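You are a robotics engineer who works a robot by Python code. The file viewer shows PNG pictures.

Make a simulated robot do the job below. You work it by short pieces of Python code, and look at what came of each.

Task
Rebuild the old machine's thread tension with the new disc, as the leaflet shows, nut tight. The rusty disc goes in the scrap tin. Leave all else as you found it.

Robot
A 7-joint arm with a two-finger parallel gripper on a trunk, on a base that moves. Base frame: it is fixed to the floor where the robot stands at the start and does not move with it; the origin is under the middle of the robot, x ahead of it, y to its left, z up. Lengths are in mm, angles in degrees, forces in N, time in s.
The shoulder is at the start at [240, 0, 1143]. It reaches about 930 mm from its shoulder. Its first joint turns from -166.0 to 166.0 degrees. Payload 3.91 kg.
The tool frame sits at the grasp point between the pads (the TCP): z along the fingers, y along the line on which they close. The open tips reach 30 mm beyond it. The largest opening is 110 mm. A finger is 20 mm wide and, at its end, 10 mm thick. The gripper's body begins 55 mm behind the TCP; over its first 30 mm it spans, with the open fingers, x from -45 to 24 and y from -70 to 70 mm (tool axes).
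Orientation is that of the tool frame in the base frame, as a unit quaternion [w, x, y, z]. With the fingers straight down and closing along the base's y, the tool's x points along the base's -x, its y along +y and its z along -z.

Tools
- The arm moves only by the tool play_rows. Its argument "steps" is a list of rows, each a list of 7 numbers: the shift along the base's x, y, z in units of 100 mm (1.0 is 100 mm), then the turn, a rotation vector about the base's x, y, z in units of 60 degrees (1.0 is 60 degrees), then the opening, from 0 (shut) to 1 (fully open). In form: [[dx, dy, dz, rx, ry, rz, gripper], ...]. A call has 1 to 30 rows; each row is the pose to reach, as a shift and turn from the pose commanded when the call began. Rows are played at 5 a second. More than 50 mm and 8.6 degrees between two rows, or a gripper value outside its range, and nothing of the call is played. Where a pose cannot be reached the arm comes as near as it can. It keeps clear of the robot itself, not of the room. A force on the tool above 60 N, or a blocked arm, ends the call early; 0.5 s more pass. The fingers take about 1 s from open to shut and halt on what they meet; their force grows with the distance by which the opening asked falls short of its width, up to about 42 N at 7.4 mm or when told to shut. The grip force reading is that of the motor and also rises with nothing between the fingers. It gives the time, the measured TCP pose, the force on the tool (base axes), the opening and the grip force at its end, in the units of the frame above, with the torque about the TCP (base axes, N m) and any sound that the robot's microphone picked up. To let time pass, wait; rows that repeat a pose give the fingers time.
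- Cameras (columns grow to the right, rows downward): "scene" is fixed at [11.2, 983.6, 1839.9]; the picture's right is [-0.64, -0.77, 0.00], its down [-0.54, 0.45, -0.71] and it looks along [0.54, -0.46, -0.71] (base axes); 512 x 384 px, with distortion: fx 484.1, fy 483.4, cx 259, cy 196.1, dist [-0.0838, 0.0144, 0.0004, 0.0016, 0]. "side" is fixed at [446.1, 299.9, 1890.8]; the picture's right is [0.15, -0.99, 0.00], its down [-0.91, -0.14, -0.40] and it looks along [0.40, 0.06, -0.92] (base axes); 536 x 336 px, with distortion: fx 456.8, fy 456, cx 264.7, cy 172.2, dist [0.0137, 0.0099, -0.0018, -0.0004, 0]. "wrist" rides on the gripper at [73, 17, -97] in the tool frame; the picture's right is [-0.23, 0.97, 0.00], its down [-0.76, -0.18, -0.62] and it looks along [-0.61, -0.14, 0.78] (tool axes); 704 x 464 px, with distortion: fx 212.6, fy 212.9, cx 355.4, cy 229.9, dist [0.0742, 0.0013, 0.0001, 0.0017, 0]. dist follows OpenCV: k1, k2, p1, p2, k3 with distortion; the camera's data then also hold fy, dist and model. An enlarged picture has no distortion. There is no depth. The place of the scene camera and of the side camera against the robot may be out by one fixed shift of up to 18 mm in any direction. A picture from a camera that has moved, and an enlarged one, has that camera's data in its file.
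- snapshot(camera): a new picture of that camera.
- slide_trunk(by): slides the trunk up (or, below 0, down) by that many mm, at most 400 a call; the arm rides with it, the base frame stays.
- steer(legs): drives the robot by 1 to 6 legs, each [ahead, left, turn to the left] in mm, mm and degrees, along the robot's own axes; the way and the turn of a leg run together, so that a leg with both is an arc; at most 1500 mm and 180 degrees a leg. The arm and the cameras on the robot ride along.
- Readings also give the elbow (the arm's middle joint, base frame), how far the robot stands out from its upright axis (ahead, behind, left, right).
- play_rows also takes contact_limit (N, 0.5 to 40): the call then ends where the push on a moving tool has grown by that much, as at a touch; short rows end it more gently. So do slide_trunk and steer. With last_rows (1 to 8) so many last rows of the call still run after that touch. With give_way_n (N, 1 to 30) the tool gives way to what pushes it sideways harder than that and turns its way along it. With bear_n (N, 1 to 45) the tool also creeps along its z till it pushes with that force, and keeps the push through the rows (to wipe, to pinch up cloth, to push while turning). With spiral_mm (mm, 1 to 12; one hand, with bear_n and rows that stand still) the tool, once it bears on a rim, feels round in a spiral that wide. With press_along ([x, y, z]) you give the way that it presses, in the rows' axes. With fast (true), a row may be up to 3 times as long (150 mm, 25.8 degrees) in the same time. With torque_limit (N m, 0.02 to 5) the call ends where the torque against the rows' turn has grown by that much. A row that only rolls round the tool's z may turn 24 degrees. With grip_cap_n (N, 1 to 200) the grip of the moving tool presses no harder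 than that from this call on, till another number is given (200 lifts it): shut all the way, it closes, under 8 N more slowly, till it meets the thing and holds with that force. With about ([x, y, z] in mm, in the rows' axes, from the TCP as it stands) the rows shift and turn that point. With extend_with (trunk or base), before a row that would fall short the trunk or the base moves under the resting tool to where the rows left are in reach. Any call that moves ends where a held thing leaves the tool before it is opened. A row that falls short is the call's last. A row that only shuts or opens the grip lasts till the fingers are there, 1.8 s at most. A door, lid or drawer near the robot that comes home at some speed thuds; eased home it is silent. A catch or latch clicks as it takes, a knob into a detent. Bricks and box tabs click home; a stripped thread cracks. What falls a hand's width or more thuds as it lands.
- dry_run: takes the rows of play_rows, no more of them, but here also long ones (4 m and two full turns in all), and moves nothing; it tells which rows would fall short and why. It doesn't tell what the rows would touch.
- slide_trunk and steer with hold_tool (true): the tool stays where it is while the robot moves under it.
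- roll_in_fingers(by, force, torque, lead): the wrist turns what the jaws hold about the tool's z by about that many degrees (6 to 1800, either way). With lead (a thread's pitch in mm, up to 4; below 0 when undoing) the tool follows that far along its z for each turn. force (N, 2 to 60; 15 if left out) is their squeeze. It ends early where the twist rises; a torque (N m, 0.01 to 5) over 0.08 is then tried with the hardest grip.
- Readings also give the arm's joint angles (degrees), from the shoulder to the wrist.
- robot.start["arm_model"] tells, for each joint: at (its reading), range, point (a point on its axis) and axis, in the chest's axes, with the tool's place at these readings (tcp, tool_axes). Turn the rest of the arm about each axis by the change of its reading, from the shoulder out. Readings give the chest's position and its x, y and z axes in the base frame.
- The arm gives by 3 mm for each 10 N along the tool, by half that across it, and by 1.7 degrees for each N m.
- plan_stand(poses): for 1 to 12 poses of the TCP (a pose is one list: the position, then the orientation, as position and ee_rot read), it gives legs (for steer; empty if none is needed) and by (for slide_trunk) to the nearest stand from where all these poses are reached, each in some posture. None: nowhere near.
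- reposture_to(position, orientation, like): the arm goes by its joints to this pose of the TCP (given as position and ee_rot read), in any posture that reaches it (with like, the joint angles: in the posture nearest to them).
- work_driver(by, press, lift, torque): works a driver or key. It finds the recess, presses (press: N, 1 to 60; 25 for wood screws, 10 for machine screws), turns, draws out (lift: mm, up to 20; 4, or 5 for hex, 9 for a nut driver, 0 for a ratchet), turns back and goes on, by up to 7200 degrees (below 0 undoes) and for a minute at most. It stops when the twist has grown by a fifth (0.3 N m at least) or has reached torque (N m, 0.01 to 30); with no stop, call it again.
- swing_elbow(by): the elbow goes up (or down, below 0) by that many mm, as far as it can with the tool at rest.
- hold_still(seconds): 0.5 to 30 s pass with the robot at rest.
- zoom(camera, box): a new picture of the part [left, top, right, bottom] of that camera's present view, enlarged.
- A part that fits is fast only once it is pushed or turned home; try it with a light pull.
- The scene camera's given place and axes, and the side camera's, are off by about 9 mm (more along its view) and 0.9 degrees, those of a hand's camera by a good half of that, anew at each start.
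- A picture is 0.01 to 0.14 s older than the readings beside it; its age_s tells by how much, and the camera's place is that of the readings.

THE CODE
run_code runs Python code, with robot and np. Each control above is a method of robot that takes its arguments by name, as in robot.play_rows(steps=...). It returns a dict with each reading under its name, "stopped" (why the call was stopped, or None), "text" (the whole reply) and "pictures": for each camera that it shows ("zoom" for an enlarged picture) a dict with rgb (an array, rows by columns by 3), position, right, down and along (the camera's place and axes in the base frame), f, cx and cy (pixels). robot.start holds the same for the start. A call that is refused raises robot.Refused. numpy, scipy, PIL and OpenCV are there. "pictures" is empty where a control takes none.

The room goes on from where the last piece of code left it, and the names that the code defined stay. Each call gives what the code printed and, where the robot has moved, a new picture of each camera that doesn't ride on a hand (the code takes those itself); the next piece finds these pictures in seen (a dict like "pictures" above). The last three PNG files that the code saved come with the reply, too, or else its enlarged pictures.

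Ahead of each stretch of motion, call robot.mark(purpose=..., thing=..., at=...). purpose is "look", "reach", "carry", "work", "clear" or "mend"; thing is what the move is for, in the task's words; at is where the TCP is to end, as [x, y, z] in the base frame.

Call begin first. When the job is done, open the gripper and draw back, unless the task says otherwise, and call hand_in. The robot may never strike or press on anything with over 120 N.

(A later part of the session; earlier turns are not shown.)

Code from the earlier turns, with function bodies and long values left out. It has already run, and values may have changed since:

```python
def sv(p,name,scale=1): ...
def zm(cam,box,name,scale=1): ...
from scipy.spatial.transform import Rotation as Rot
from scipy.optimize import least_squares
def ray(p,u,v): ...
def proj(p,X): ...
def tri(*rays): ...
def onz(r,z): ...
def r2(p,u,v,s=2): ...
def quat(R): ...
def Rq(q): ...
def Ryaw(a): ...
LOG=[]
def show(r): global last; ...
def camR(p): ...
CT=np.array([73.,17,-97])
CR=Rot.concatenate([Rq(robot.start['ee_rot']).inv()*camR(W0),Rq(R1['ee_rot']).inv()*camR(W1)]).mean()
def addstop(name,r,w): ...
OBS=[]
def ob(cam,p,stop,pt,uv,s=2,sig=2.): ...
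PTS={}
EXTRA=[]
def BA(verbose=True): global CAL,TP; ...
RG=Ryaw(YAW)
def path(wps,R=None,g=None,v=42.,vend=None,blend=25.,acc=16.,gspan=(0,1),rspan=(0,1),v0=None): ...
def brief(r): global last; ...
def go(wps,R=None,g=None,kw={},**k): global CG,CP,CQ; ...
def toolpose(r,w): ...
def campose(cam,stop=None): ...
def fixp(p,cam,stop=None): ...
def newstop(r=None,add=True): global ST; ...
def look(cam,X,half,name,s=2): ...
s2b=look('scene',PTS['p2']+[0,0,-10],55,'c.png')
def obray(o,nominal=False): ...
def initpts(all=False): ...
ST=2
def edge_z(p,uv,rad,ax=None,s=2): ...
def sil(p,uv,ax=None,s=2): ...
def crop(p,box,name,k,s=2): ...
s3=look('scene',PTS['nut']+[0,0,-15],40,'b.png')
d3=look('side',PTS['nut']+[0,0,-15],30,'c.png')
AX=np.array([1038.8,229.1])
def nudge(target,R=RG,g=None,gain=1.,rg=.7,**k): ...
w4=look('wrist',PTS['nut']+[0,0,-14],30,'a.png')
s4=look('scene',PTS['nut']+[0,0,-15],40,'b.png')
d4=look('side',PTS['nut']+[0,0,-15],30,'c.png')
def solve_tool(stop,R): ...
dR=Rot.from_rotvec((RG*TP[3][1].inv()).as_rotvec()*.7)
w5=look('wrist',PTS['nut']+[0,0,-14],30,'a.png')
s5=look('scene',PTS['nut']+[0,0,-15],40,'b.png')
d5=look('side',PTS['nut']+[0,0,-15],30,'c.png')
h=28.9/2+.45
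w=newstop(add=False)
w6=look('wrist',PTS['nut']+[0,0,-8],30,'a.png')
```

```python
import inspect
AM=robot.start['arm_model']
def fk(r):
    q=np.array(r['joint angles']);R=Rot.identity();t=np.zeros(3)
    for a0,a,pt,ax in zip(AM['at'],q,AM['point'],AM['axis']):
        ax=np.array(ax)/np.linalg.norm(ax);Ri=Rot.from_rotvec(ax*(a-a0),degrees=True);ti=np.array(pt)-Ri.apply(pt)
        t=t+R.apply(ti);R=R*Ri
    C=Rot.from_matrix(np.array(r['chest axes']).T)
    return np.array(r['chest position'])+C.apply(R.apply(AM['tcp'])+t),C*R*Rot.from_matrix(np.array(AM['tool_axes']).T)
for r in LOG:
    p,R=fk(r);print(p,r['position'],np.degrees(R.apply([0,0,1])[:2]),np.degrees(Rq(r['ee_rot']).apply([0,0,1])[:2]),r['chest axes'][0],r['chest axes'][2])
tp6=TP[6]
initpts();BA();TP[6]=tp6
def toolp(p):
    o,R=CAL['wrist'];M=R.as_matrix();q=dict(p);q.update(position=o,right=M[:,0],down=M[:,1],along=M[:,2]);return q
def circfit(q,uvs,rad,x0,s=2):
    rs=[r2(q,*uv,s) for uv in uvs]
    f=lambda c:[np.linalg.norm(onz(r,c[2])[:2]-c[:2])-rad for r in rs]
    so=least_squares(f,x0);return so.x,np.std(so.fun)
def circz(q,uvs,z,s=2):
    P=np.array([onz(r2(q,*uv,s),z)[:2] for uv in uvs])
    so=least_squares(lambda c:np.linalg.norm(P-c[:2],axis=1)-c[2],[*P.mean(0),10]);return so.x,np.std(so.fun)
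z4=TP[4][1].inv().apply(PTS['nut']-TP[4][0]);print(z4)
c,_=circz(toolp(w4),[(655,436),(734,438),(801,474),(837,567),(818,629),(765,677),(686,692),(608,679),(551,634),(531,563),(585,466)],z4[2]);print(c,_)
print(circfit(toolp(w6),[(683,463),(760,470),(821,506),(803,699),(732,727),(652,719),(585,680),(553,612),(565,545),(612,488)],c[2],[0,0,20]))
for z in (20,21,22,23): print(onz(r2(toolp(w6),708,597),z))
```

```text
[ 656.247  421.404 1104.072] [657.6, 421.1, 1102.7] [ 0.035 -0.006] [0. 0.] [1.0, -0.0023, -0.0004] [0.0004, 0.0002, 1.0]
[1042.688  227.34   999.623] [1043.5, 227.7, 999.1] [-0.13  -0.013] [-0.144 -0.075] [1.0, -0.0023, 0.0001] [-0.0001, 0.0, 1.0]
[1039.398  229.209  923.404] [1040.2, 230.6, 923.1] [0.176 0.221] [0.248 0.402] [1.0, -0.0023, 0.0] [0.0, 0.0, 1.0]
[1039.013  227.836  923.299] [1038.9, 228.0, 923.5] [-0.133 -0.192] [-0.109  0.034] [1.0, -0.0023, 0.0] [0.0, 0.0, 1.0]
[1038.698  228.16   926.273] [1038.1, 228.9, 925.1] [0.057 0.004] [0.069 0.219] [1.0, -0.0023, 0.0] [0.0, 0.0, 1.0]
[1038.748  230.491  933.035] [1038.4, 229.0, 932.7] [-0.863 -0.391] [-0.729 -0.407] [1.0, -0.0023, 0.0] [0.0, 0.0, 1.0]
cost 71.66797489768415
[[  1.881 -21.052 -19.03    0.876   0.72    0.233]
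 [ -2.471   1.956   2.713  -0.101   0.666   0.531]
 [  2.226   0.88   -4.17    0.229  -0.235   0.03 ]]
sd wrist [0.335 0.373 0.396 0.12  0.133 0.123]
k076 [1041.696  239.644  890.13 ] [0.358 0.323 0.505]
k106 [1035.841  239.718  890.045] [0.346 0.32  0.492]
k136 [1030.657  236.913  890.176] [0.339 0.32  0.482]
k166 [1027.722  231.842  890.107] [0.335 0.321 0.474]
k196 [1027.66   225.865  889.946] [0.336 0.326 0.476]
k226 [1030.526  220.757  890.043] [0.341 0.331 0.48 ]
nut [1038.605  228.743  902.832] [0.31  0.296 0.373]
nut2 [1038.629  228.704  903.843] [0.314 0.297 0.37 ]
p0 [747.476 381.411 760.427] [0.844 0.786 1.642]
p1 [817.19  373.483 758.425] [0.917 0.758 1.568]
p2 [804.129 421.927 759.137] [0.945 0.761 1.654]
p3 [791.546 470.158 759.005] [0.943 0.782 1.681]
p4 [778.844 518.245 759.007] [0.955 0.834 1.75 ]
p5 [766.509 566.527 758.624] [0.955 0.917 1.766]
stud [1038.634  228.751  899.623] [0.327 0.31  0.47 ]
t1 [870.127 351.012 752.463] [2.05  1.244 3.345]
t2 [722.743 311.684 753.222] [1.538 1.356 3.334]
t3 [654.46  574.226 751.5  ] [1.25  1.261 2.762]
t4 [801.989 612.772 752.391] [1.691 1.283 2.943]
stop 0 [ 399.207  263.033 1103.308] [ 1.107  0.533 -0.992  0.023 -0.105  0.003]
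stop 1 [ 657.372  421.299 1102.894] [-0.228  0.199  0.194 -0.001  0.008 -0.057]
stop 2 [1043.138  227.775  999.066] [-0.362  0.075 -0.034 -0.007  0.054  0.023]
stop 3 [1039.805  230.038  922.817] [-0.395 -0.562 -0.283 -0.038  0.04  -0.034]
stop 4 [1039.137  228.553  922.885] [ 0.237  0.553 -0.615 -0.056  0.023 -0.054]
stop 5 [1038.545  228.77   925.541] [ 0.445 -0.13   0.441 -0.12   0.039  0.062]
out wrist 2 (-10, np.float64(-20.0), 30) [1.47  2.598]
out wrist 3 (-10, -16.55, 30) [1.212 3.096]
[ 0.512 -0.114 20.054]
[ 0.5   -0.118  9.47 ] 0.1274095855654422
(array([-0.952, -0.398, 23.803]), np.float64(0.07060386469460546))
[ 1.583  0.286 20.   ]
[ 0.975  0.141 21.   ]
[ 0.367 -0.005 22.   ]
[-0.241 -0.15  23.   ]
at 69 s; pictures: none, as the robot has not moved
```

```python
RG=Ryaw(145);AX=PTS['nut'][:2].copy()
def toolpose(r,w):
    pf,Rf=fk(r)
    R=Rot.concatenate([Rq(r['ee_rot']),camR(w)*CR.inv(),Rf]).mean()
    return (np.array(r['position'])+np.array(w['position'])-R.apply(CT)+pf)/3,R
TP[6]=toolpose(last,w);CP,CQ=TP[6][0].copy(),TP[6][1];CP[:2]=AX;CG=0
P1=PTS['p1'][:2]
robot.mark(purpose='carry',thing='tension nut',at=[*P1,790])
r=go([[*AX,972],[850,352,950],[*P1,860],[*P1,815]],RG,0,blend=45,rspan=(.06,.9),v0=7,kw=dict(grip_cap_n=15))
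w=newstop()
w7=look('wrist',PTS['p1']+[-20,25,0],65,'a.png')
s7=look('scene',PTS['p1']+[0,0,10],40,'b.png')
d7=look('side',PTS['p1']+[0,0,10],40,'c.png')
```

```text
clock: 71.5 | position: [817.2, 373.1, 814.3] | ee_rot: [0.002, 0.953, -0.302, 0.0] | contact_force: [-0.2, -0.3, -0.9] | wrist_torque: [0.01, -0.02, -0.02] | grip_width: 17.0 | grip_force: 12.1 | joint angles: [30.7, 74.2, -102.6, 123.4, 70.0, -88.8, -50.3] | joints allow a turn about the tool's z of: [230.0, -120.0] | chest position: [399.9, 159.5, 1146.9]
cmd [817.19  373.483 815.   ] rows 12
stop 7 read [817.2, 373.1, 814.3] cam-derived [815.941 372.796 815.034] rot err [-0.243  0.08  -0.127]
at 71 s; pictures: scene, side, a.png, b.png, c.png
```

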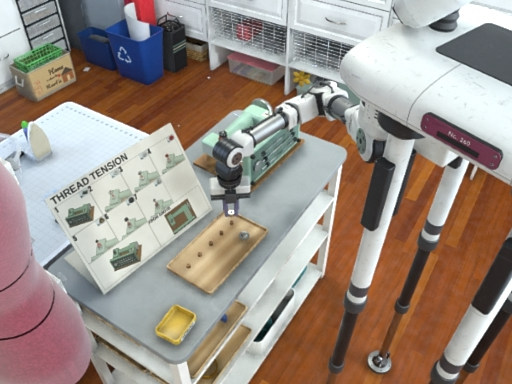

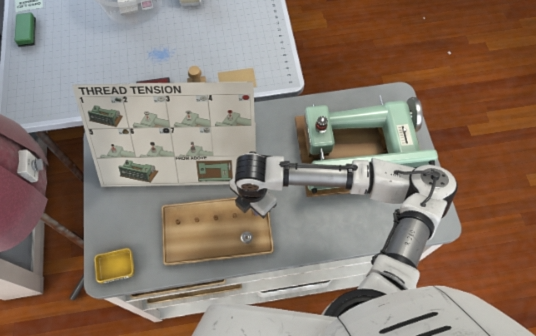

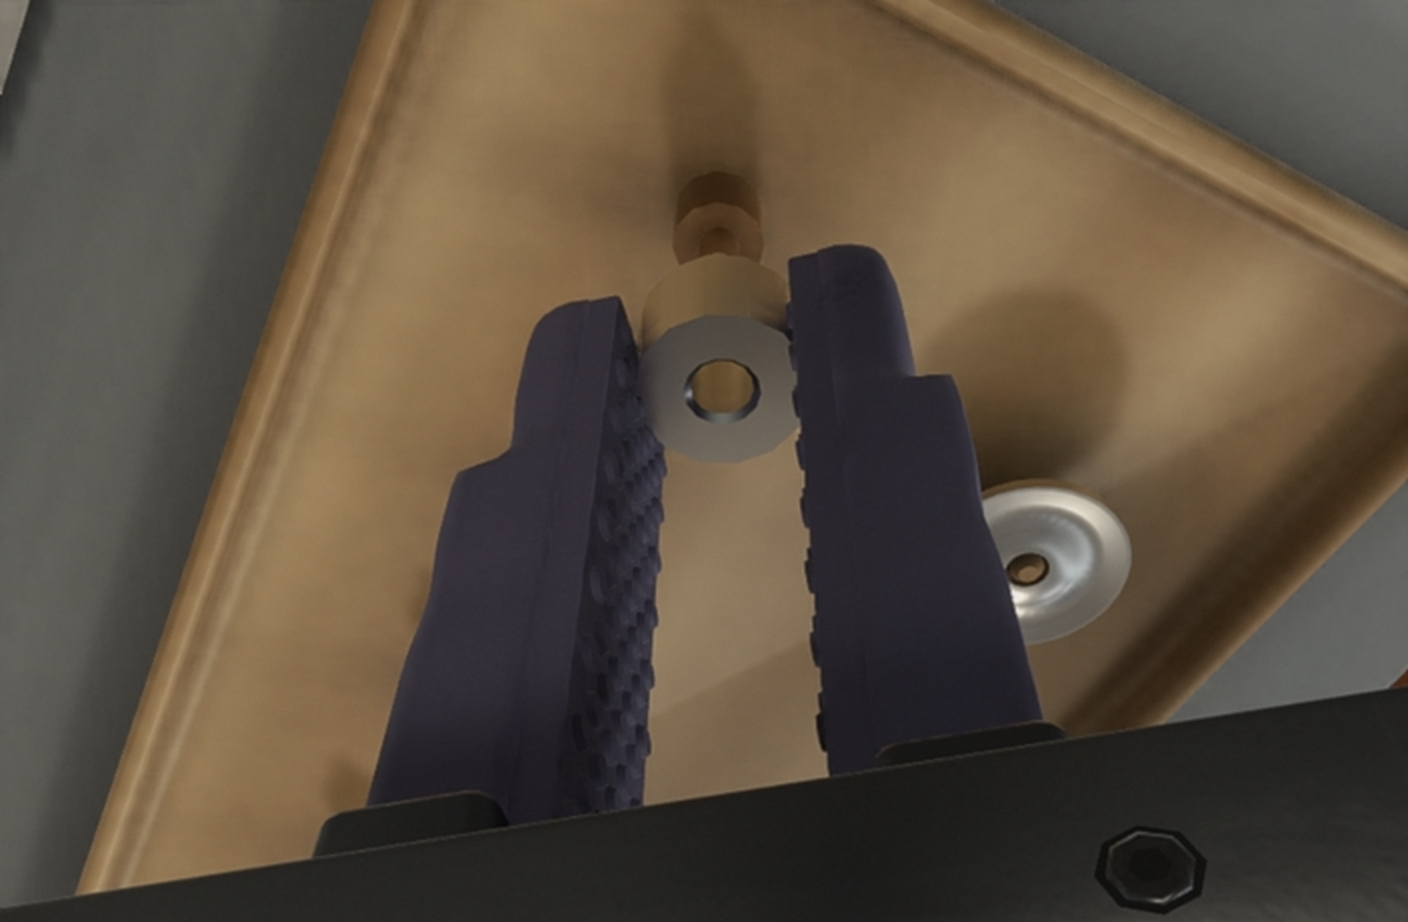

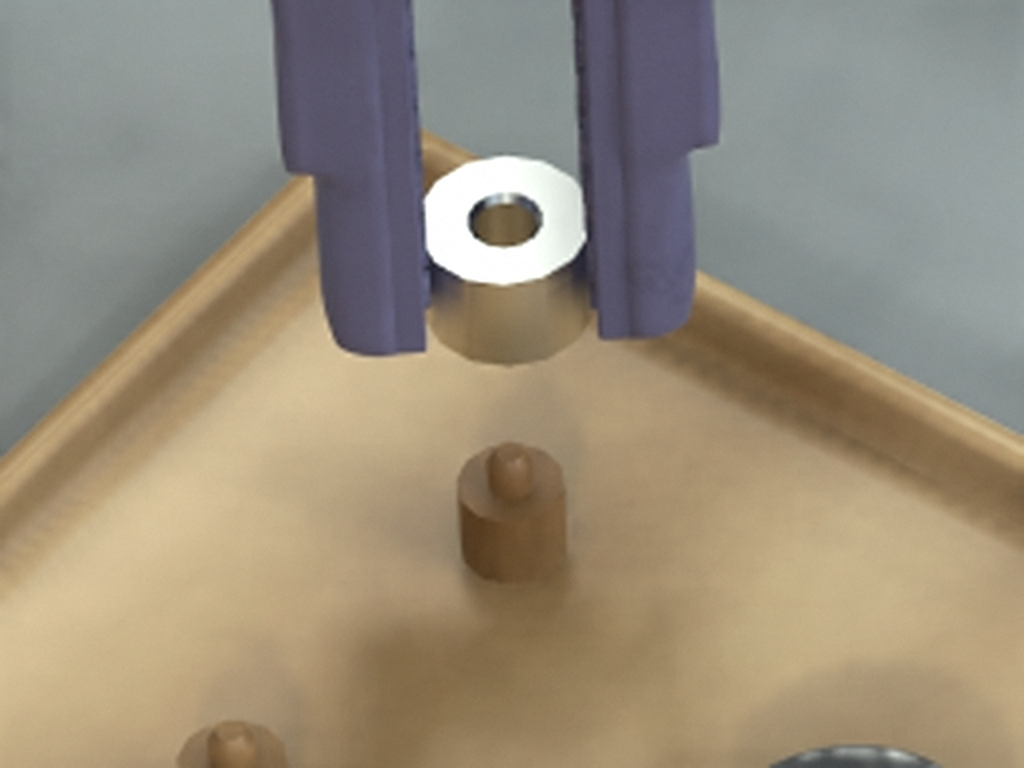

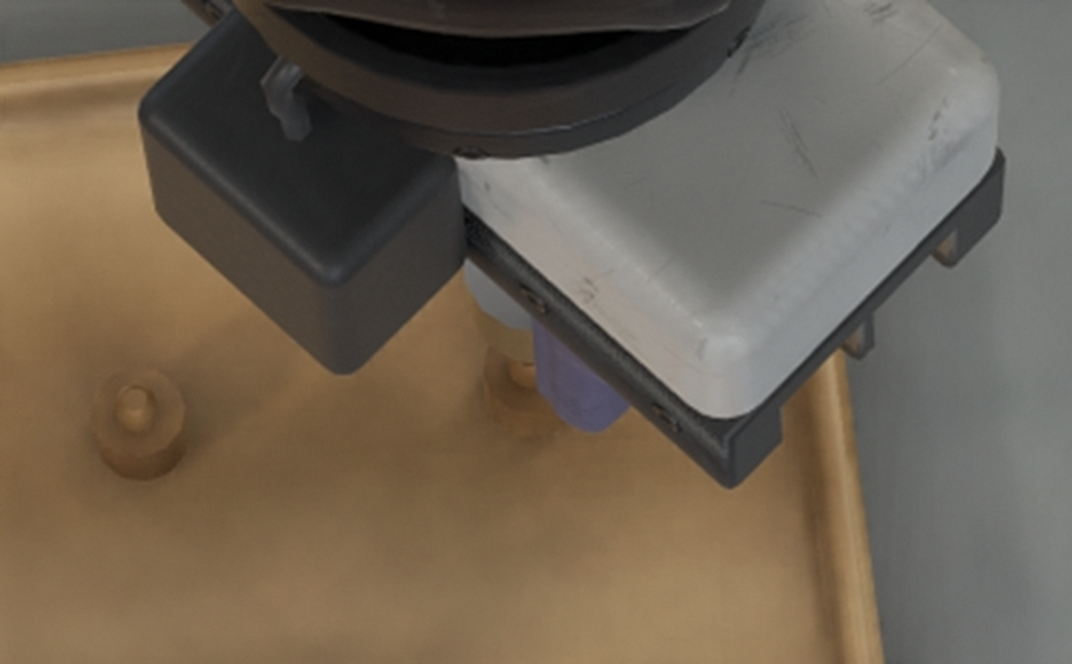

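```python
w7b=look('wrist',PTS['p1']+[0,0,15],24,'a.png')
s7b=look('scene',PTS['nut']+[0,0,-15],28,'b.png')
d7b=look('side',PTS['nut']+[0,0,-15],24,'c.png')
```

```text
at 71 s; pictures: a.png, b.png, c.png
```

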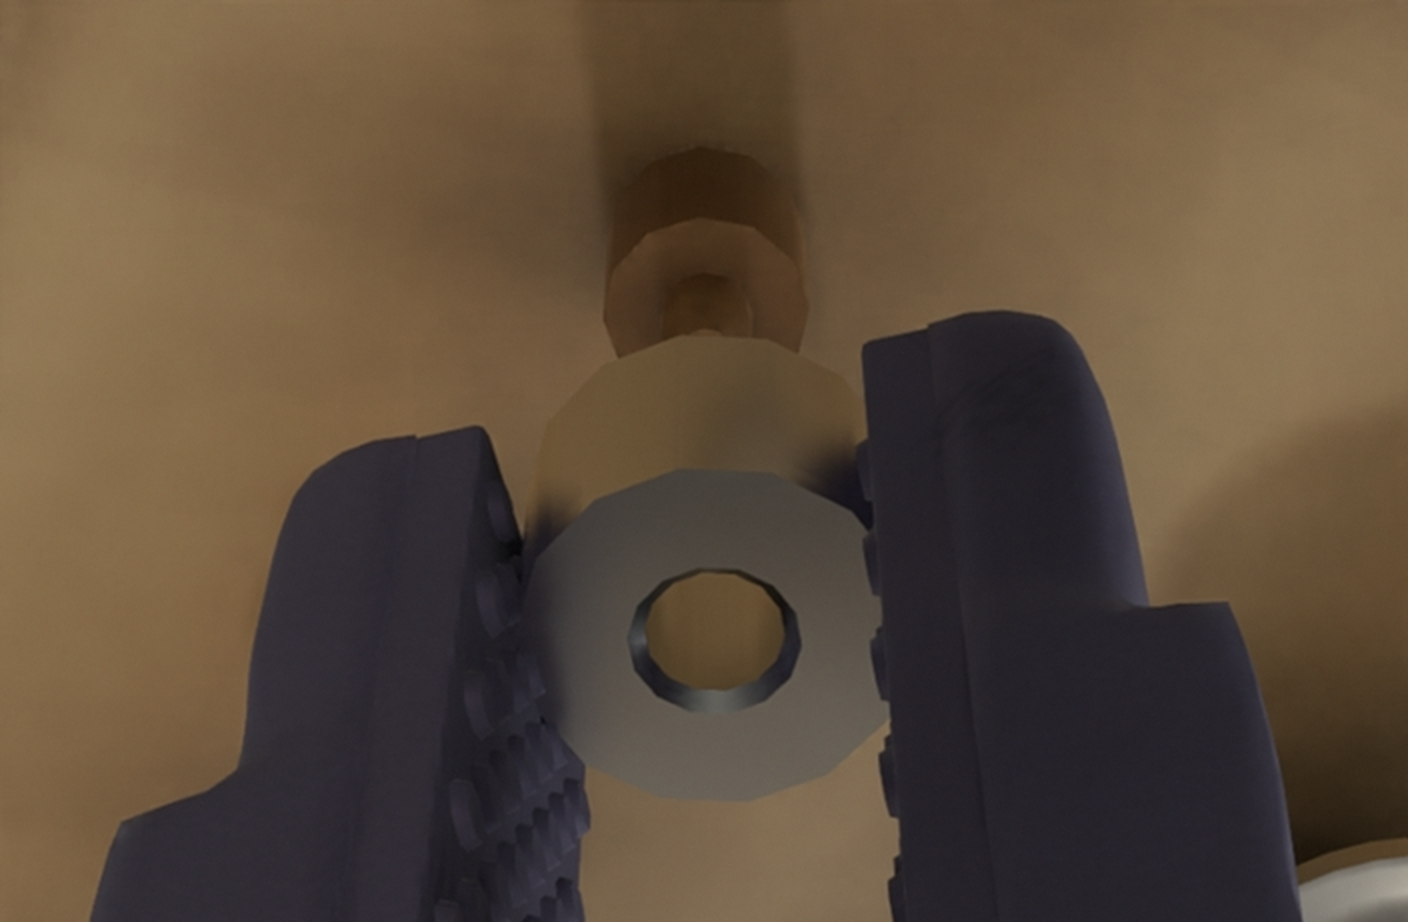

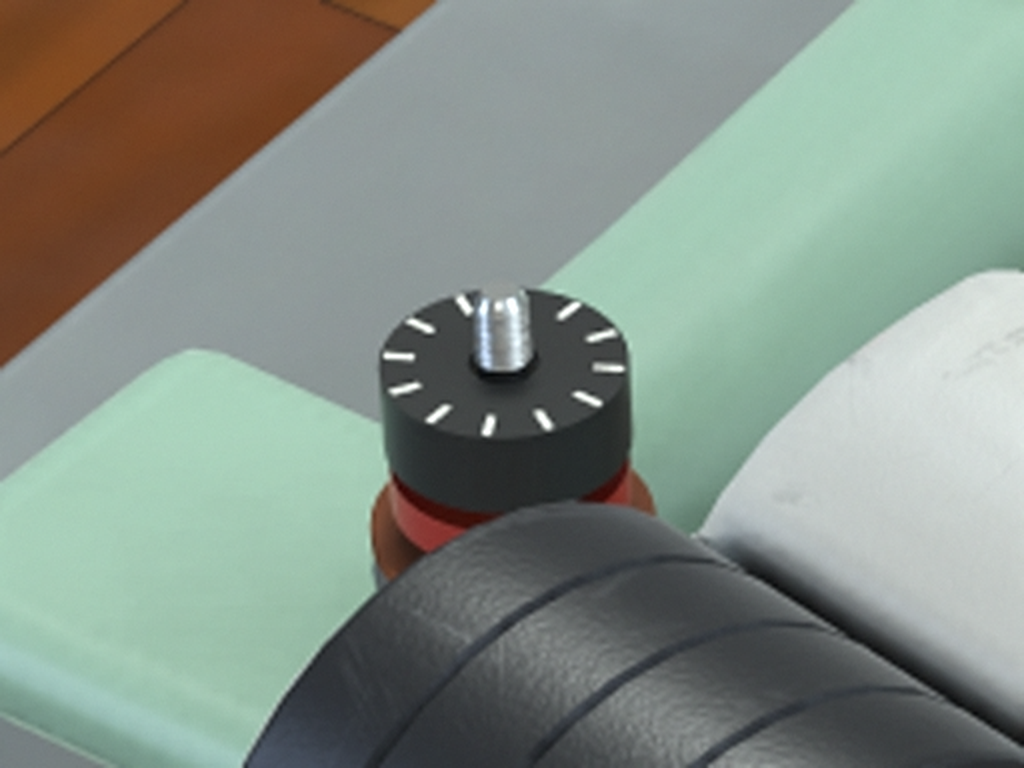

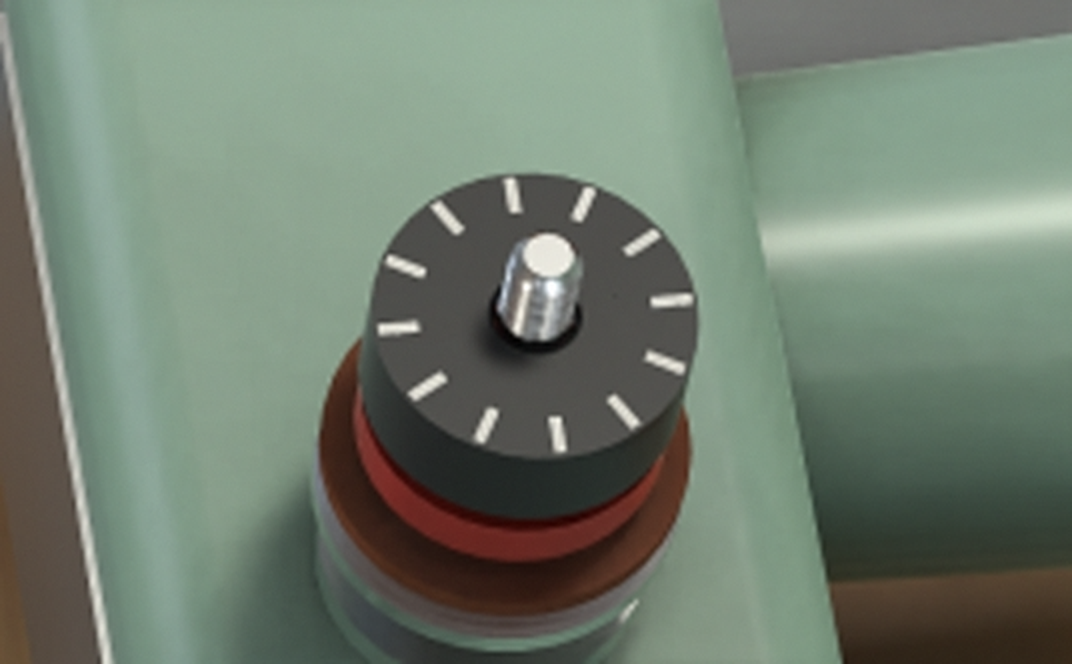

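```python
h=17/2+.9
ob('wrist',w7b,7,'c1',(706,309),sig=3);ob('scene',s7,None,'c1',(512,483));ob('scene',s7,None,'p1',(510,452),sig=3)
ob('wrist',w7,7,'p0',(1029,573),sig=2.5)
ob('wrist',w7b,7,'nh',(715,639),sig=3);ob('scene',s7,None,'nh',(506,219))
ob('scene',s7,7,(-10,-h,30),(426,351));ob('scene',s7,7,(-10,h,30),(600,340))
ob('side',d7,None,'p2',(132,403));ob('side',d7,None,'c2',(138,414));ob('scene',s2b,None,'c2',(519,360));ob('scene',s2b,None,'p2',(517,335))
ob('scene',s2b,None,'p3',(303,547));ob('scene',s2b,None,'p0',(977,419));ob('side',d7b,None,'stud',(548,255));ob('scene',s7b,None,'stud',(499,291))
EXTRA.append(lambda pts,tp:np.r_[(pts['c1']-pts['p1'])[:2],(pts['c2']-pts['p2'])[:2],pts['c1'][2]-pts['c2'][2],[pts['p%d'%i][2]-pts['p1'][2] for i in (0,2,3,4,5)]]/.15)
initpts();BA()
print('nut in tool',TP[7][1].inv().apply(PTS['nh']-TP[7][0]))
```

```text
cost 78.2745709938635
[[  0.88  -20.052 -16.557   0.824   0.725   0.269]
 [ -2.262   0.469   4.006  -0.134   0.576   0.558]
 [  2.24    0.703  -4.367   0.274  -0.169   0.052]]
sd wrist [0.308 0.306 0.37  0.11  0.106 0.108]
c1 [816.566 374.009 753.996] [0.43  0.415 0.568]
c2 [803.815 422.42  753.973] [0.485 0.46  0.58 ]
k076 [1041.65   239.747  889.944] [0.346 0.307 0.495]
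k106 [1035.786  239.821  889.862] [0.334 0.302 0.481]
k136 [1030.595  237.012  889.992] [0.327 0.302 0.472]
k166 [1027.657  231.934  889.919] [0.323 0.304 0.463]
k196 [1027.596  225.949  889.751] [0.325 0.311 0.464]
k226 [1030.467  220.835  889.84 ] [0.33  0.318 0.467]
nh [817.76  372.118 793.653] [0.439 0.416 0.513]
nut [1038.541  228.827  902.685] [0.3   0.284 0.36 ]
nut2 [1038.563  228.789  903.697] [0.305 0.285 0.358]
p0 [747.584 381.601 759.059] [0.468 0.478 0.591]
p1 [816.558 374.014 759.028] [0.441 0.426 0.587]
p2 [803.797 422.466 759.04 ] [0.481 0.455 0.595]
p3 [791.263 470.662 759.036] [0.553 0.509 0.603]
p4 [778.498 518.868 759.018] [0.611 0.577 0.606]
p5 [766.033 567.165 759.005] [0.649 0.63  0.606]
stud [1038.559  228.817  899.514] [0.311 0.285 0.38 ]
t1 [869.945 351.434 752.055] [1.994 1.142 3.242]
t2 [722.451 311.999 752.639] [1.464 1.219 3.18 ]
t3 [654.123 575.001 751.04 ] [1.116 1.022 2.348]
t4 [801.841 613.608 752.076] [1.533 1.068 2.567]
stop 0 [ 398.432  262.803 1103.266] [ 0.332  0.303 -1.034  0.032 -0.129 -0.018]
stop 1 [ 657.217  421.31  1102.943] [-0.383  0.21   0.243  0.005  0.011 -0.059]
stop 2 [1043.057  227.781  999.061] [-0.443  0.081 -0.039 -0.007  0.062  0.021]
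stop 3 [1039.734  230.139  922.672] [-0.466 -0.461 -0.428 -0.034  0.042 -0.035]
stop 4 [1039.068  228.649  922.726] [ 0.168  0.649 -0.774 -0.052  0.024 -0.054]
stop 5 [1038.472  228.857  925.382] [ 0.372 -0.043  0.282 -0.118  0.038  0.062]
stop 7 [817.195 372.729 815.032] [-0.005 -0.371  0.732 -0.025  0.015  0.018]
out wrist 2 (-10, np.float64(-20.0), 30) [1.472 2.589]
out wrist 3 (-10, -16.55, 30) [1.208 3.086]
out scene 5 (-10, -14.899999999999999, 30) [ 2.565 -0.462]
nut in tool [ 0.787  0.082 21.381]
at 71 s; pictures: none, as the robot has not moved
```

```python
CP=TP[7][0].copy()
T=CP+[-1.35,2.0,-26.6]
robot.mark(purpose='carry',thing='tension nut',at=list(T))
r=go([T+[0,0,14],T],RG,0,v=5,acc=3,blend=6,kw=dict(contact_limit=4))
w=newstop(add=False)
w8=look('wrist',PTS['p1']+[0,0,0],24,'a.png')
s8=look('scene',PTS['p1']+[0,0,10],40,'b.png')
```

```text
clock: 73.5 | position: [815.2, 375.7, 791.4] | ee_rot: [0.002, 0.953, -0.302, 0.0] | contact_force: [0.1, 0.4, -0.1] | wrist_torque: [0.03, 0.01, 0.0] | grip_width: 17.0 | grip_force: 12.9 | joint angles: [30.3, 72.5, -105.1, 121.8, 67.4, -87.2, -50.7] | joints allow a turn about the tool's z of: [240.0, -130.0] | chest position: [399.9, 159.6, 1146.9] | stopped in row 7: the force on the tool changed by as much as was asked; the commanded pose now lies on the row's line, as far along as the tool got
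STOPPED stopped in row 7: the force on the tool changed by as much as was asked; the commanded pose now lies on the row's line, as far along as the tool got
cmd [815.2 375.7 791.4] rows 7
stop 8 read [815.2, 375.7, 791.4] cam-derived [814.633 375.722 791.947] rot err [-0.252  0.105 -0.06 ]
at 74 s; pictures: scene, side, a.png, b.png
```

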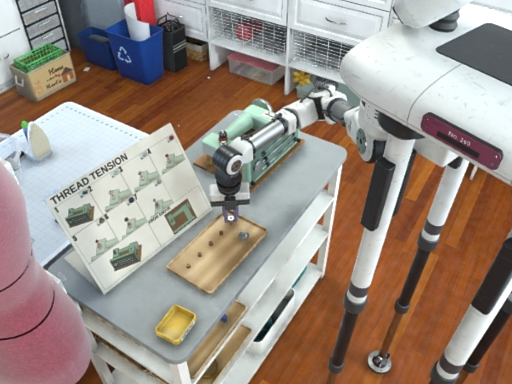

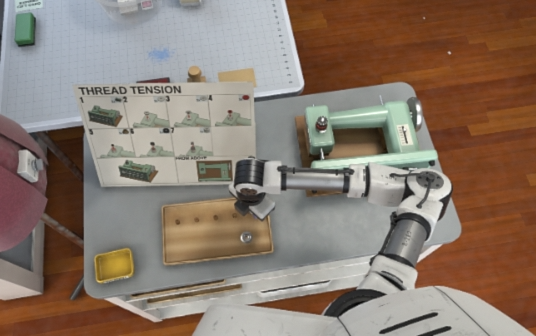

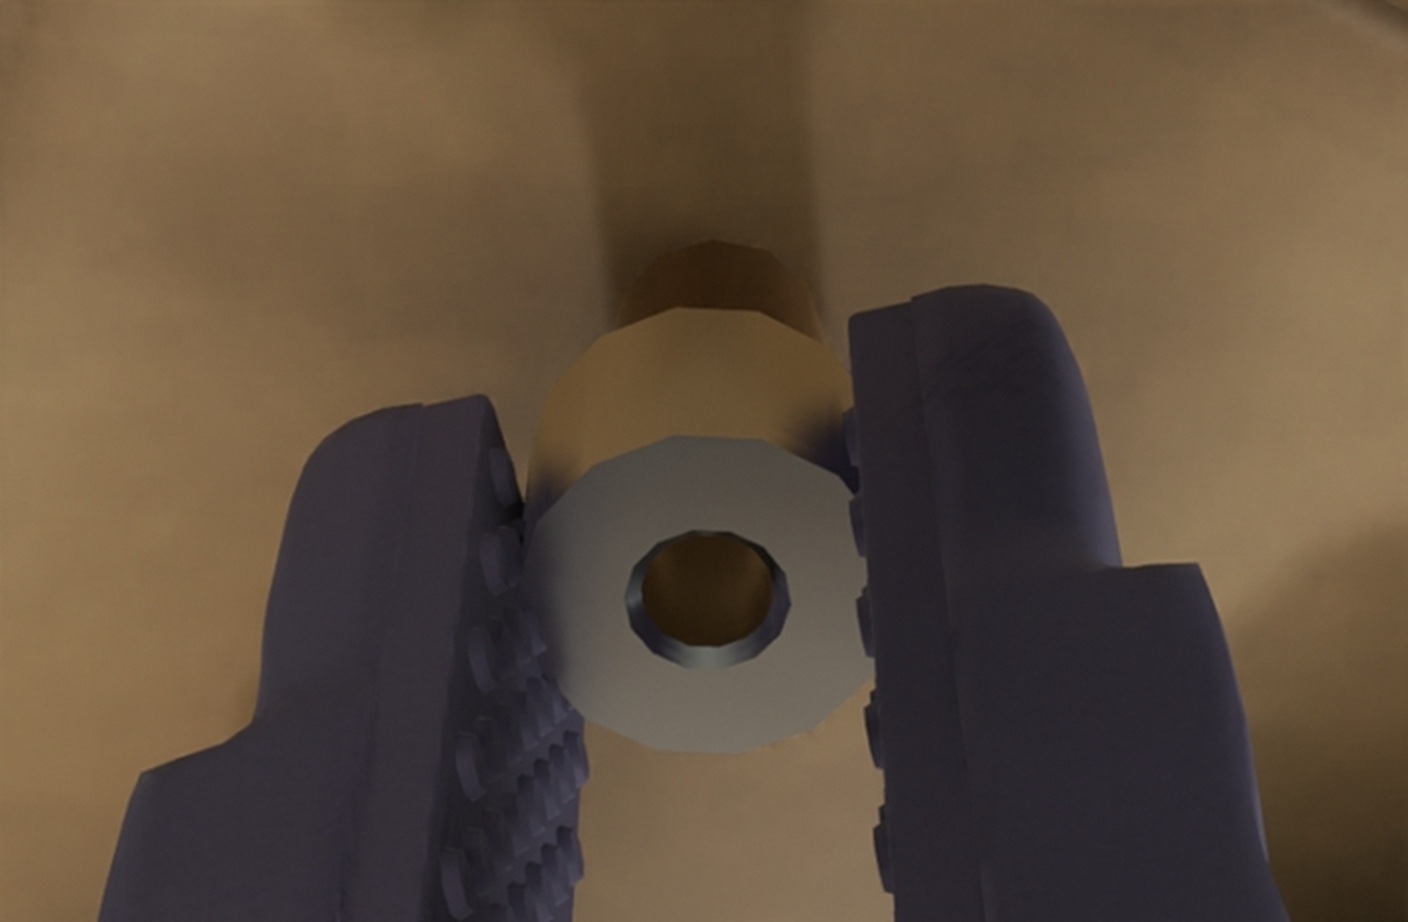

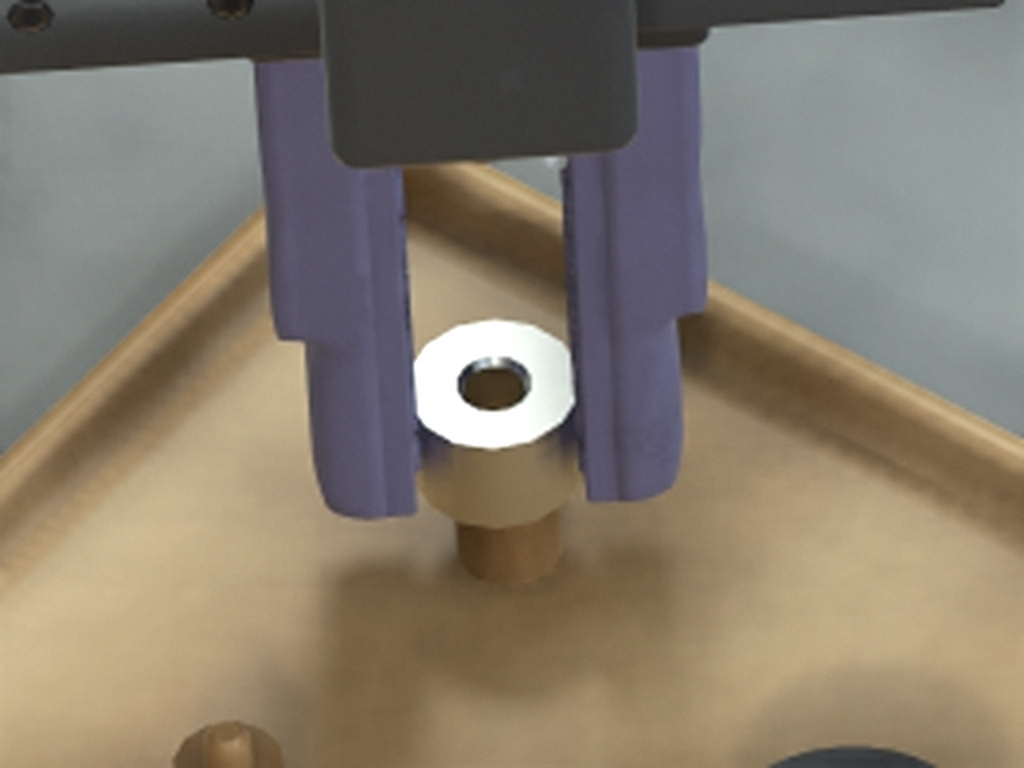

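```python
q=fixp(w7b,'wrist',7);V=onz(r2(q,704,218),754.0);print(V,np.linalg.norm(V[:2]-PTS['c1'][:2]));zb=sil(q,(703,147),V);print(zb)
VB=np.array([V[0],V[1],zb[1]])
def locate(wobs,sobs,R=None,prior=1.5,set_=True):
    """wobs: (pic,uv,world pt); sobs: (pic,cam,uv,tool pt)"""
    R=R or Rot.concatenate([TP[ST][1],CQ]).mean();rs=[]
    for p,uv,X in wobs:
        o,d=r2(toolp(p),*uv);rs.append((np.array(X)-R.apply(o),R.apply(d)))
    for p,cam,uv,x in sobs:
        o,d=r2(fixp(p,cam),*uv);rs.append((o-R.apply(x),d))
    X,e=tri(*rs);print('located',X,np.round(e,2),'reading',TP[ST][0],'cmd',CP)
    if set_: TP[ST]=(X,R)
    return X
X=locate([(w8,(714,240),VB)],[(s8,'scene',(494,383),[.787,.082,21.38])],TP[7][1])
print('nut top',X+TP[7][1].apply([.787,.082,21.38]),PTS['c1'])
print(onz(r2(toolp(w8),708,597),21.38))
```

```text
[820.383 369.927 754.   ] 5.588180123621506
(np.float64(0.05), np.float64(743.99))
located [816.006 375.888 792.326] [0.32 0.32] reading [815.167 375.706 791.882] cmd [815.2 375.7 791.4]
nut top [816.571 375.277 770.948] [816.566 374.009 753.996]
[ 0.856  0.065 21.38 ]
at 74 s; pictures: none, as the robot has not moved
```

```python
def px(p,cam,X,stop=None): return (proj(fixp(p,cam,stop or ST),X)+.5)*2-.5
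print(px(s7,'scene',PTS['p2']),px(s8,'scene',PTS['p2']))
CP=X.copy();T=CP+[0,-1.1,-3.9]
r=go([CP+[0,-1.1,-.5],T],RG,0,v=1.5,acc=2,blend=.5,kw=dict(contact_limit=4))
w=newstop(add=False)
w9=look('wrist',PTS['p1']+[0,0,0],24,'a.png')
s9=look('scene',PTS['p1']+[0,0,10],40,'b.png')
```

```text
[[229.857 731.654]] [[229.857 731.654]]
clock: 74.9 | position: [814.8, 374.4, 788.0] | ee_rot: [0.002, 0.953, -0.302, 0.0] | contact_force: [0.2, -0.2, 0.1] | wrist_torque: [0.01, 0.03, 0.0] | grip_width: 17.0 | grip_force: 12.8 | joint angles: [30.7, 72.3, -105.5, 121.6, 67.0, -86.9, -51.0] | joints allow a turn about the tool's z of: [240.0, -130.0] | chest position: [399.9, 159.6, 1146.9] | stopped in row 4: the force on the tool changed by as much as was asked; the commanded pose now lies on the row's line, as far along as the tool got
STOPPED stopped in row 4: the force on the tool changed by as much as was asked; the commanded pose now lies on the row's line, as far along as the tool got
cmd [814.8 374.4 788. ] rows 4
stop 9 read [814.8, 374.4, 788.0] cam-derived [816.446 373.991 788.18 ] rot err [-0.232  0.12  -0.1  ]
at 75 s; pictures: scene, side, a.png, b.png
```

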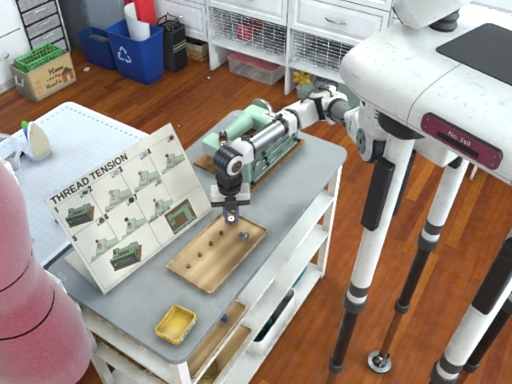

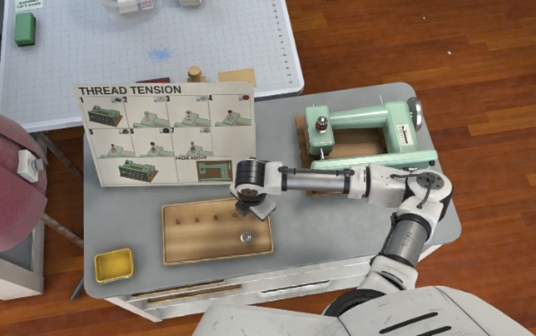

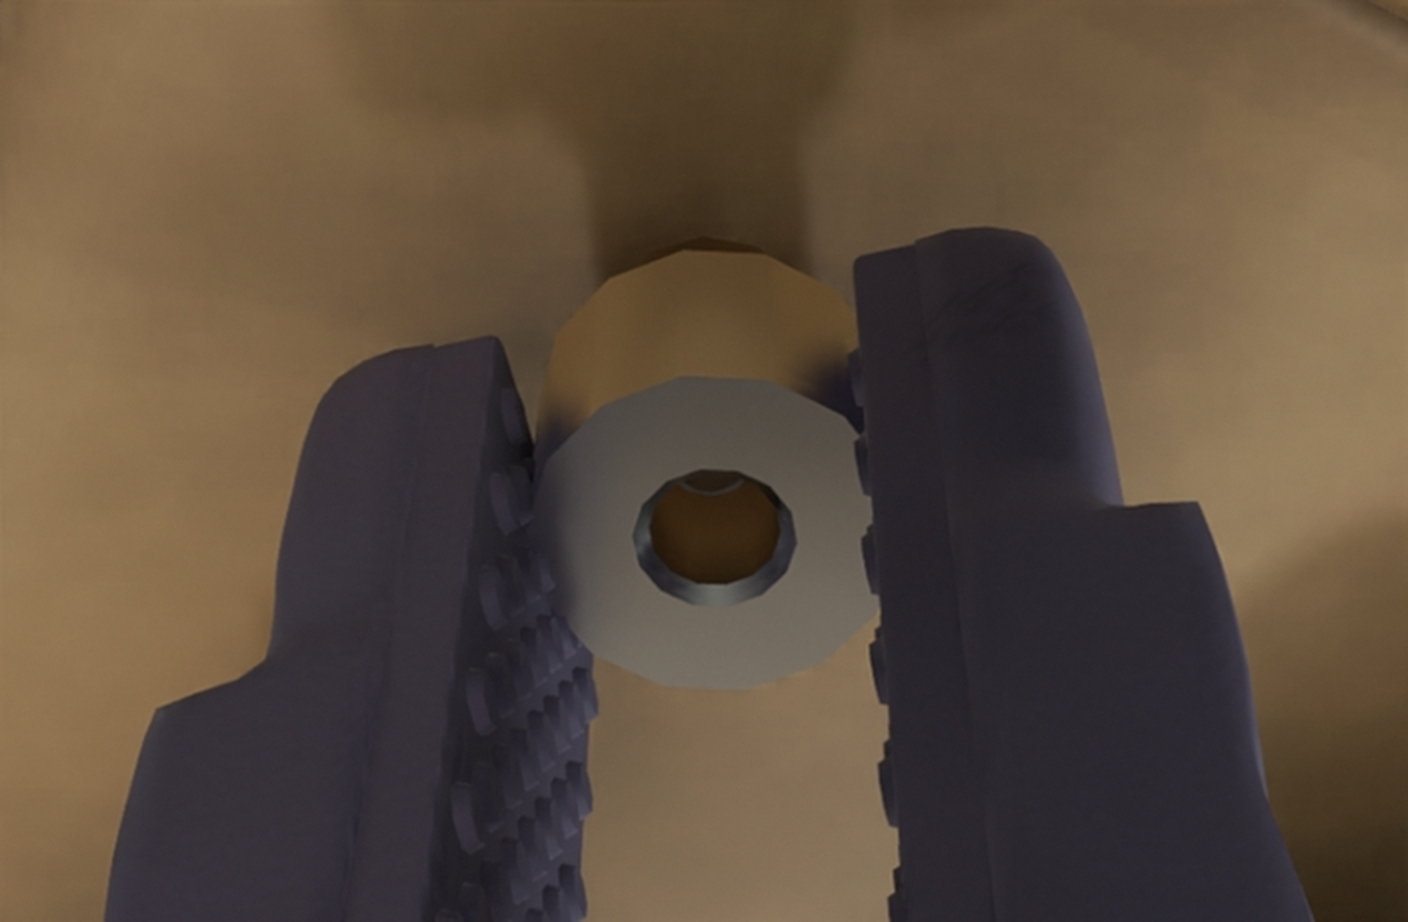

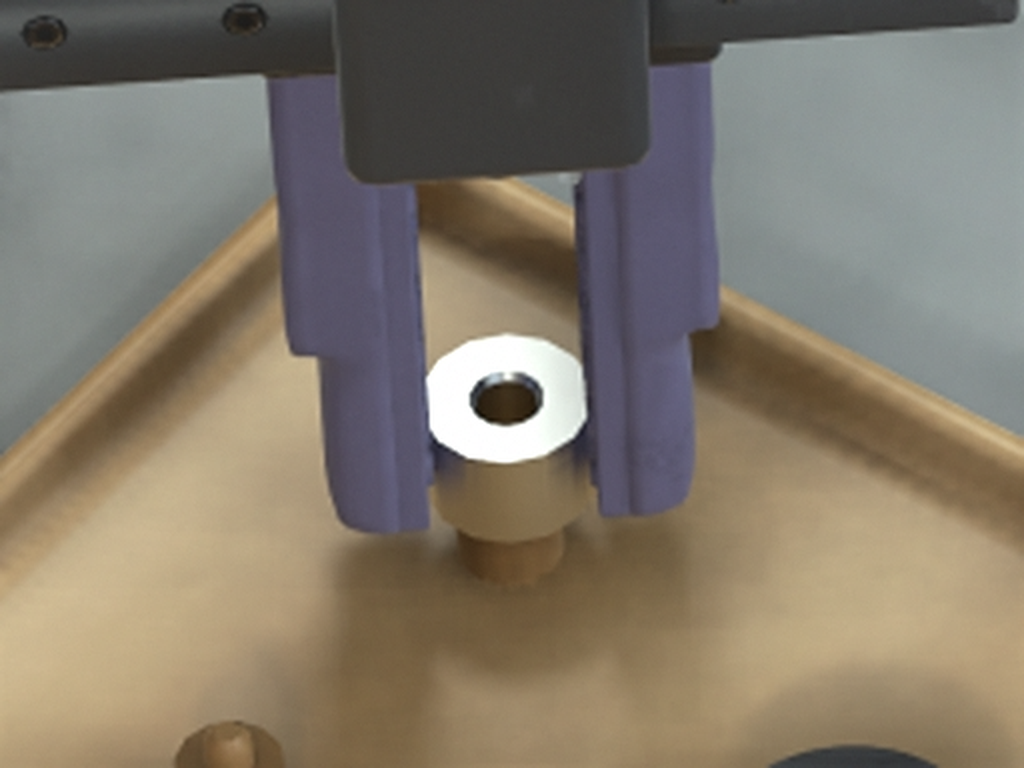

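```python
X=locate([(w9,(705,237),VB)],[(s9,'scene',(506,398),[.787,.082,21.38])],TP[7][1])
print('nut top',X+TP[7][1].apply([.787,.082,21.38]))
CP=X.copy()
def go(wps,R=None,g=None,kw={},pre=None,post=None,**k):
    global CP,CQ,CG
    head=[]
    if pre is not None: CG=pre;head=[[0,0,0,0,0,0,pre/110]]
    rows,p,q,gg=path(wps,R,g,**k)
    rows=head+rows
    if post is not None: rows.append(rows[-1][:6]+[post/110]);gg=post
    r=brief(robot.play_rows(steps=rows,**kw))
    if r['stopped']: print('STOPPED'); CP=np.array([*p[:2],r['position'][2]]); CG=gg;CQ=q
    else: CP,CQ,CG=p,q,gg
    print('cmd',CP,'rows',len(rows))
    return r
def grip(g,**kw):
    global CG
    CG=g;return brief(robot.play_rows(steps=[[0,0,0,0,0,0,g/110]],**kw))
AX=PTS['stud'][:2].copy()
robot.mark(purpose='clear',thing='tension nut',at=list(CP))
grip(27)
robot.mark(purpose='reach',thing='tension dial',at=[*AX,912])
def to_stack(z,g,**k): return go([[*CP[:2],850],[CP[0]+40,CP[1]-26,965],[*AX,975],[*AX,z]],RG,g,blend=45,v0=8,vend=6,**k)
r=to_stack(912,39)
w=newstop(add=False)
wa=look('wrist',[*AX,886],26,'a.png')
sa=look('scene',[*AX,886],32,'b.png')
```

```text
located [816.29  374.211 788.557] [0.28 0.28] reading [816.084 373.99  788.373] cmd [814.8 374.4 788. ]
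nut top [816.854 373.6   767.179]
clock: 75.7 | position: [814.8, 374.4, 788.0] | ee_rot: [0.002, 0.953, -0.302, 0.0] | contact_force: [0.6, -0.5, -0.6] | mean force: [-0.23, 0.07, 0.01] | wrist_torque: [0.02, 0.02, -0.01] | grip_width: 26.9 | grip_force: 0.1 | joint angles: [30.7, 72.3, -105.5, 121.6, 67.0, -86.9, -51.0] | joints allow a turn about the tool's z of: [240.0, -130.0] | chest position: [399.9, 159.6, 1146.9]
clock: 78.9 | position: [1036.5, 229.5, 911.0] | ee_rot: [0.001, 0.953, -0.302, 0.0] | contact_force: [-0.1, 0.3, -0.2] | wrist_torque: [0.02, 0.0, 0.01] | grip_width: 38.1 | grip_force: 0.1 | joint angles: [39.4, 82.0, -86.4, 93.8, 82.3, -94.2, -91.1] | joints allow a turn about the tool's z of: [270.0, -80.0] | chest position: [399.2, 159.7, 1142.6]
cmd [1038.559  228.817  912.   ] rows 14
stop 10 read [1036.5, 229.5, 911.0] cam-derived [1036.806  229.749  910.697] rot err [-0.108  0.117 -0.155]
at 79 s; pictures: scene, side, a.png, b.png
```

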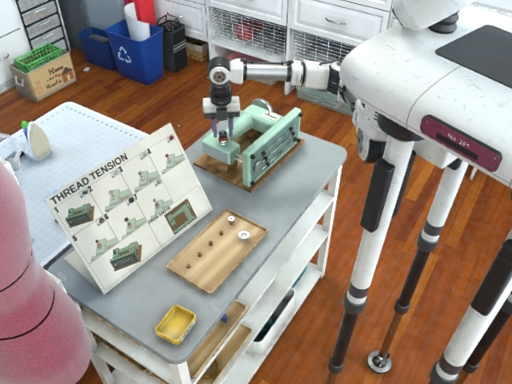

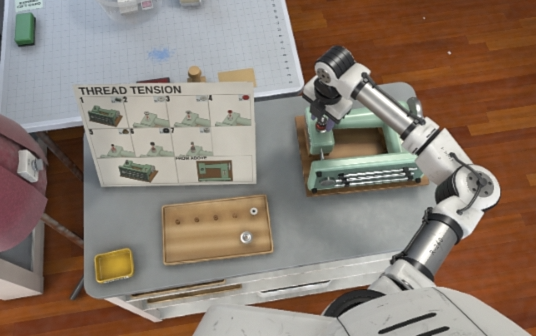

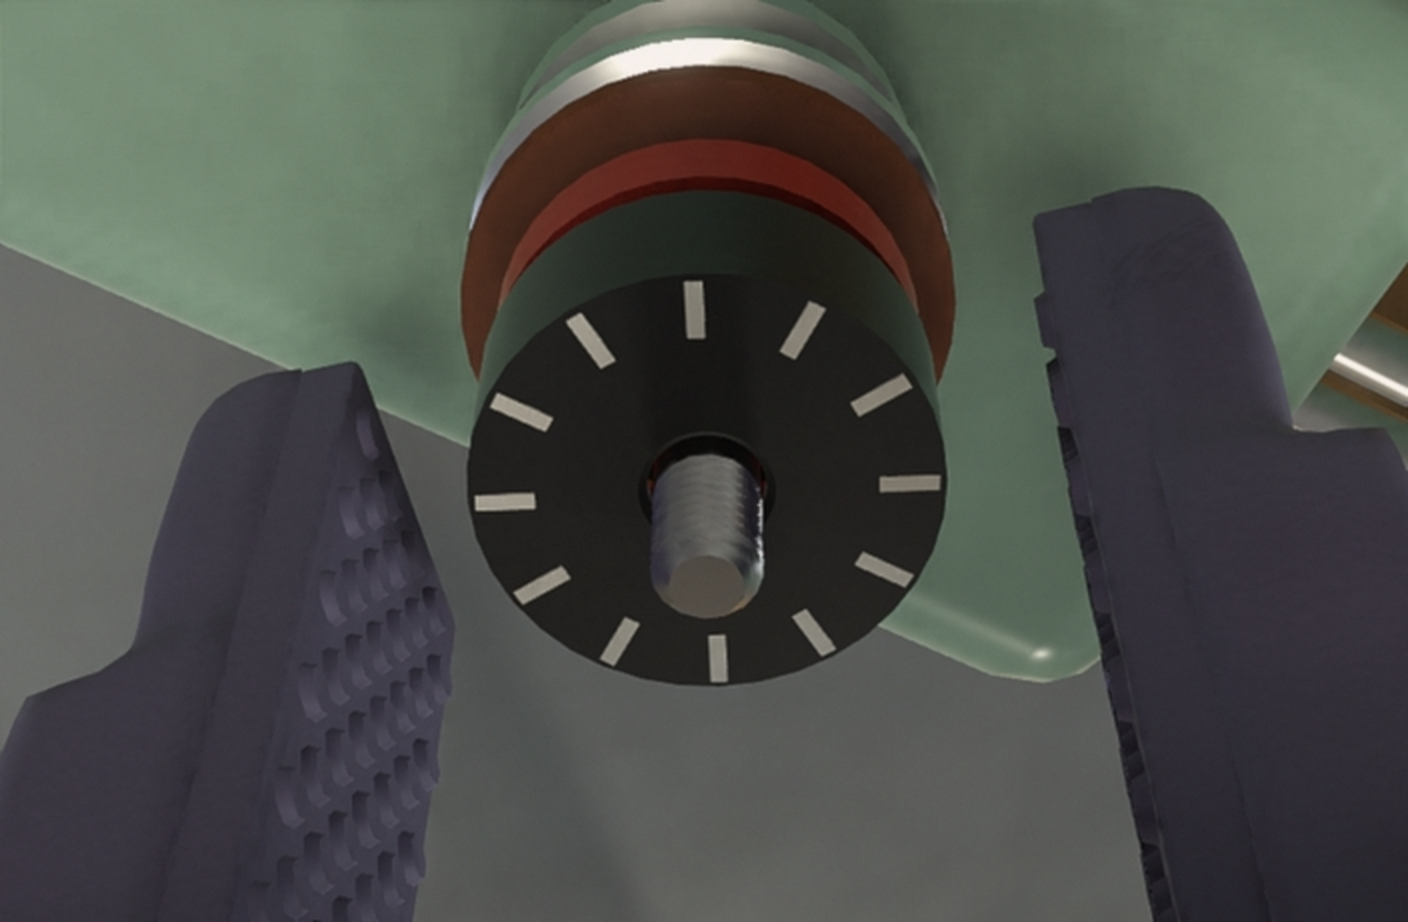

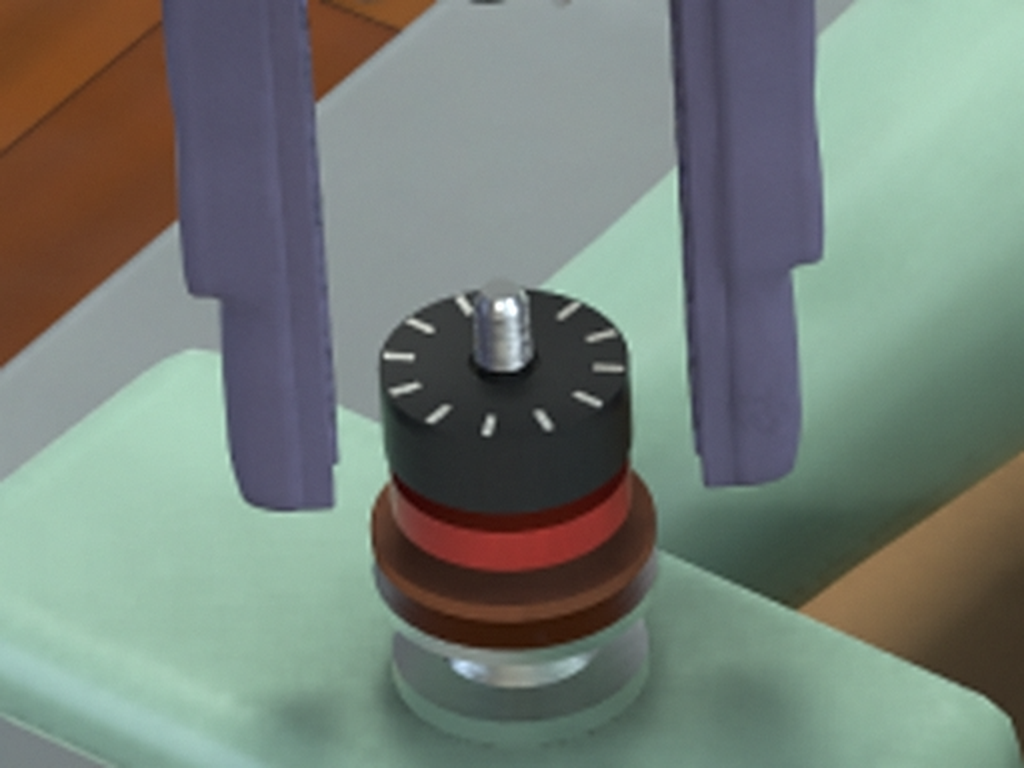

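```python
def mid(a,b): return ((a[0]+b[0])/2,(a[1]+b[1])/2)
FM=[-10,0,30]
print('check',px(s5,'scene',TP[5][0]+TP[5][1].apply(FM)),mid((364,404),(645,388)),px(s7,'scene',TP[7][0]+TP[7][1].apply(FM)),mid((426,351),(600,340)))
X=locate([(wa,(708,586),PTS['stud'])],[(sa,'scene',mid((334,509),(703,487)),FM)],TP[ST][1])
print('stud in tool',TP[ST][1].inv().apply(PTS['stud']-X))
```

```text
check [[506.07  395.525]] (504.5, 396.0) [[513.574 346.016]] (513.0, 345.5)
located [1036.546  229.49   910.999] [0.06 0.06] reading [1036.817  229.258  910.777] cmd [1038.559  228.817  912.   ]
stud in tool [ 2.04  -0.64  11.482]
at 79 s; pictures: none, as the robot has not moved
```

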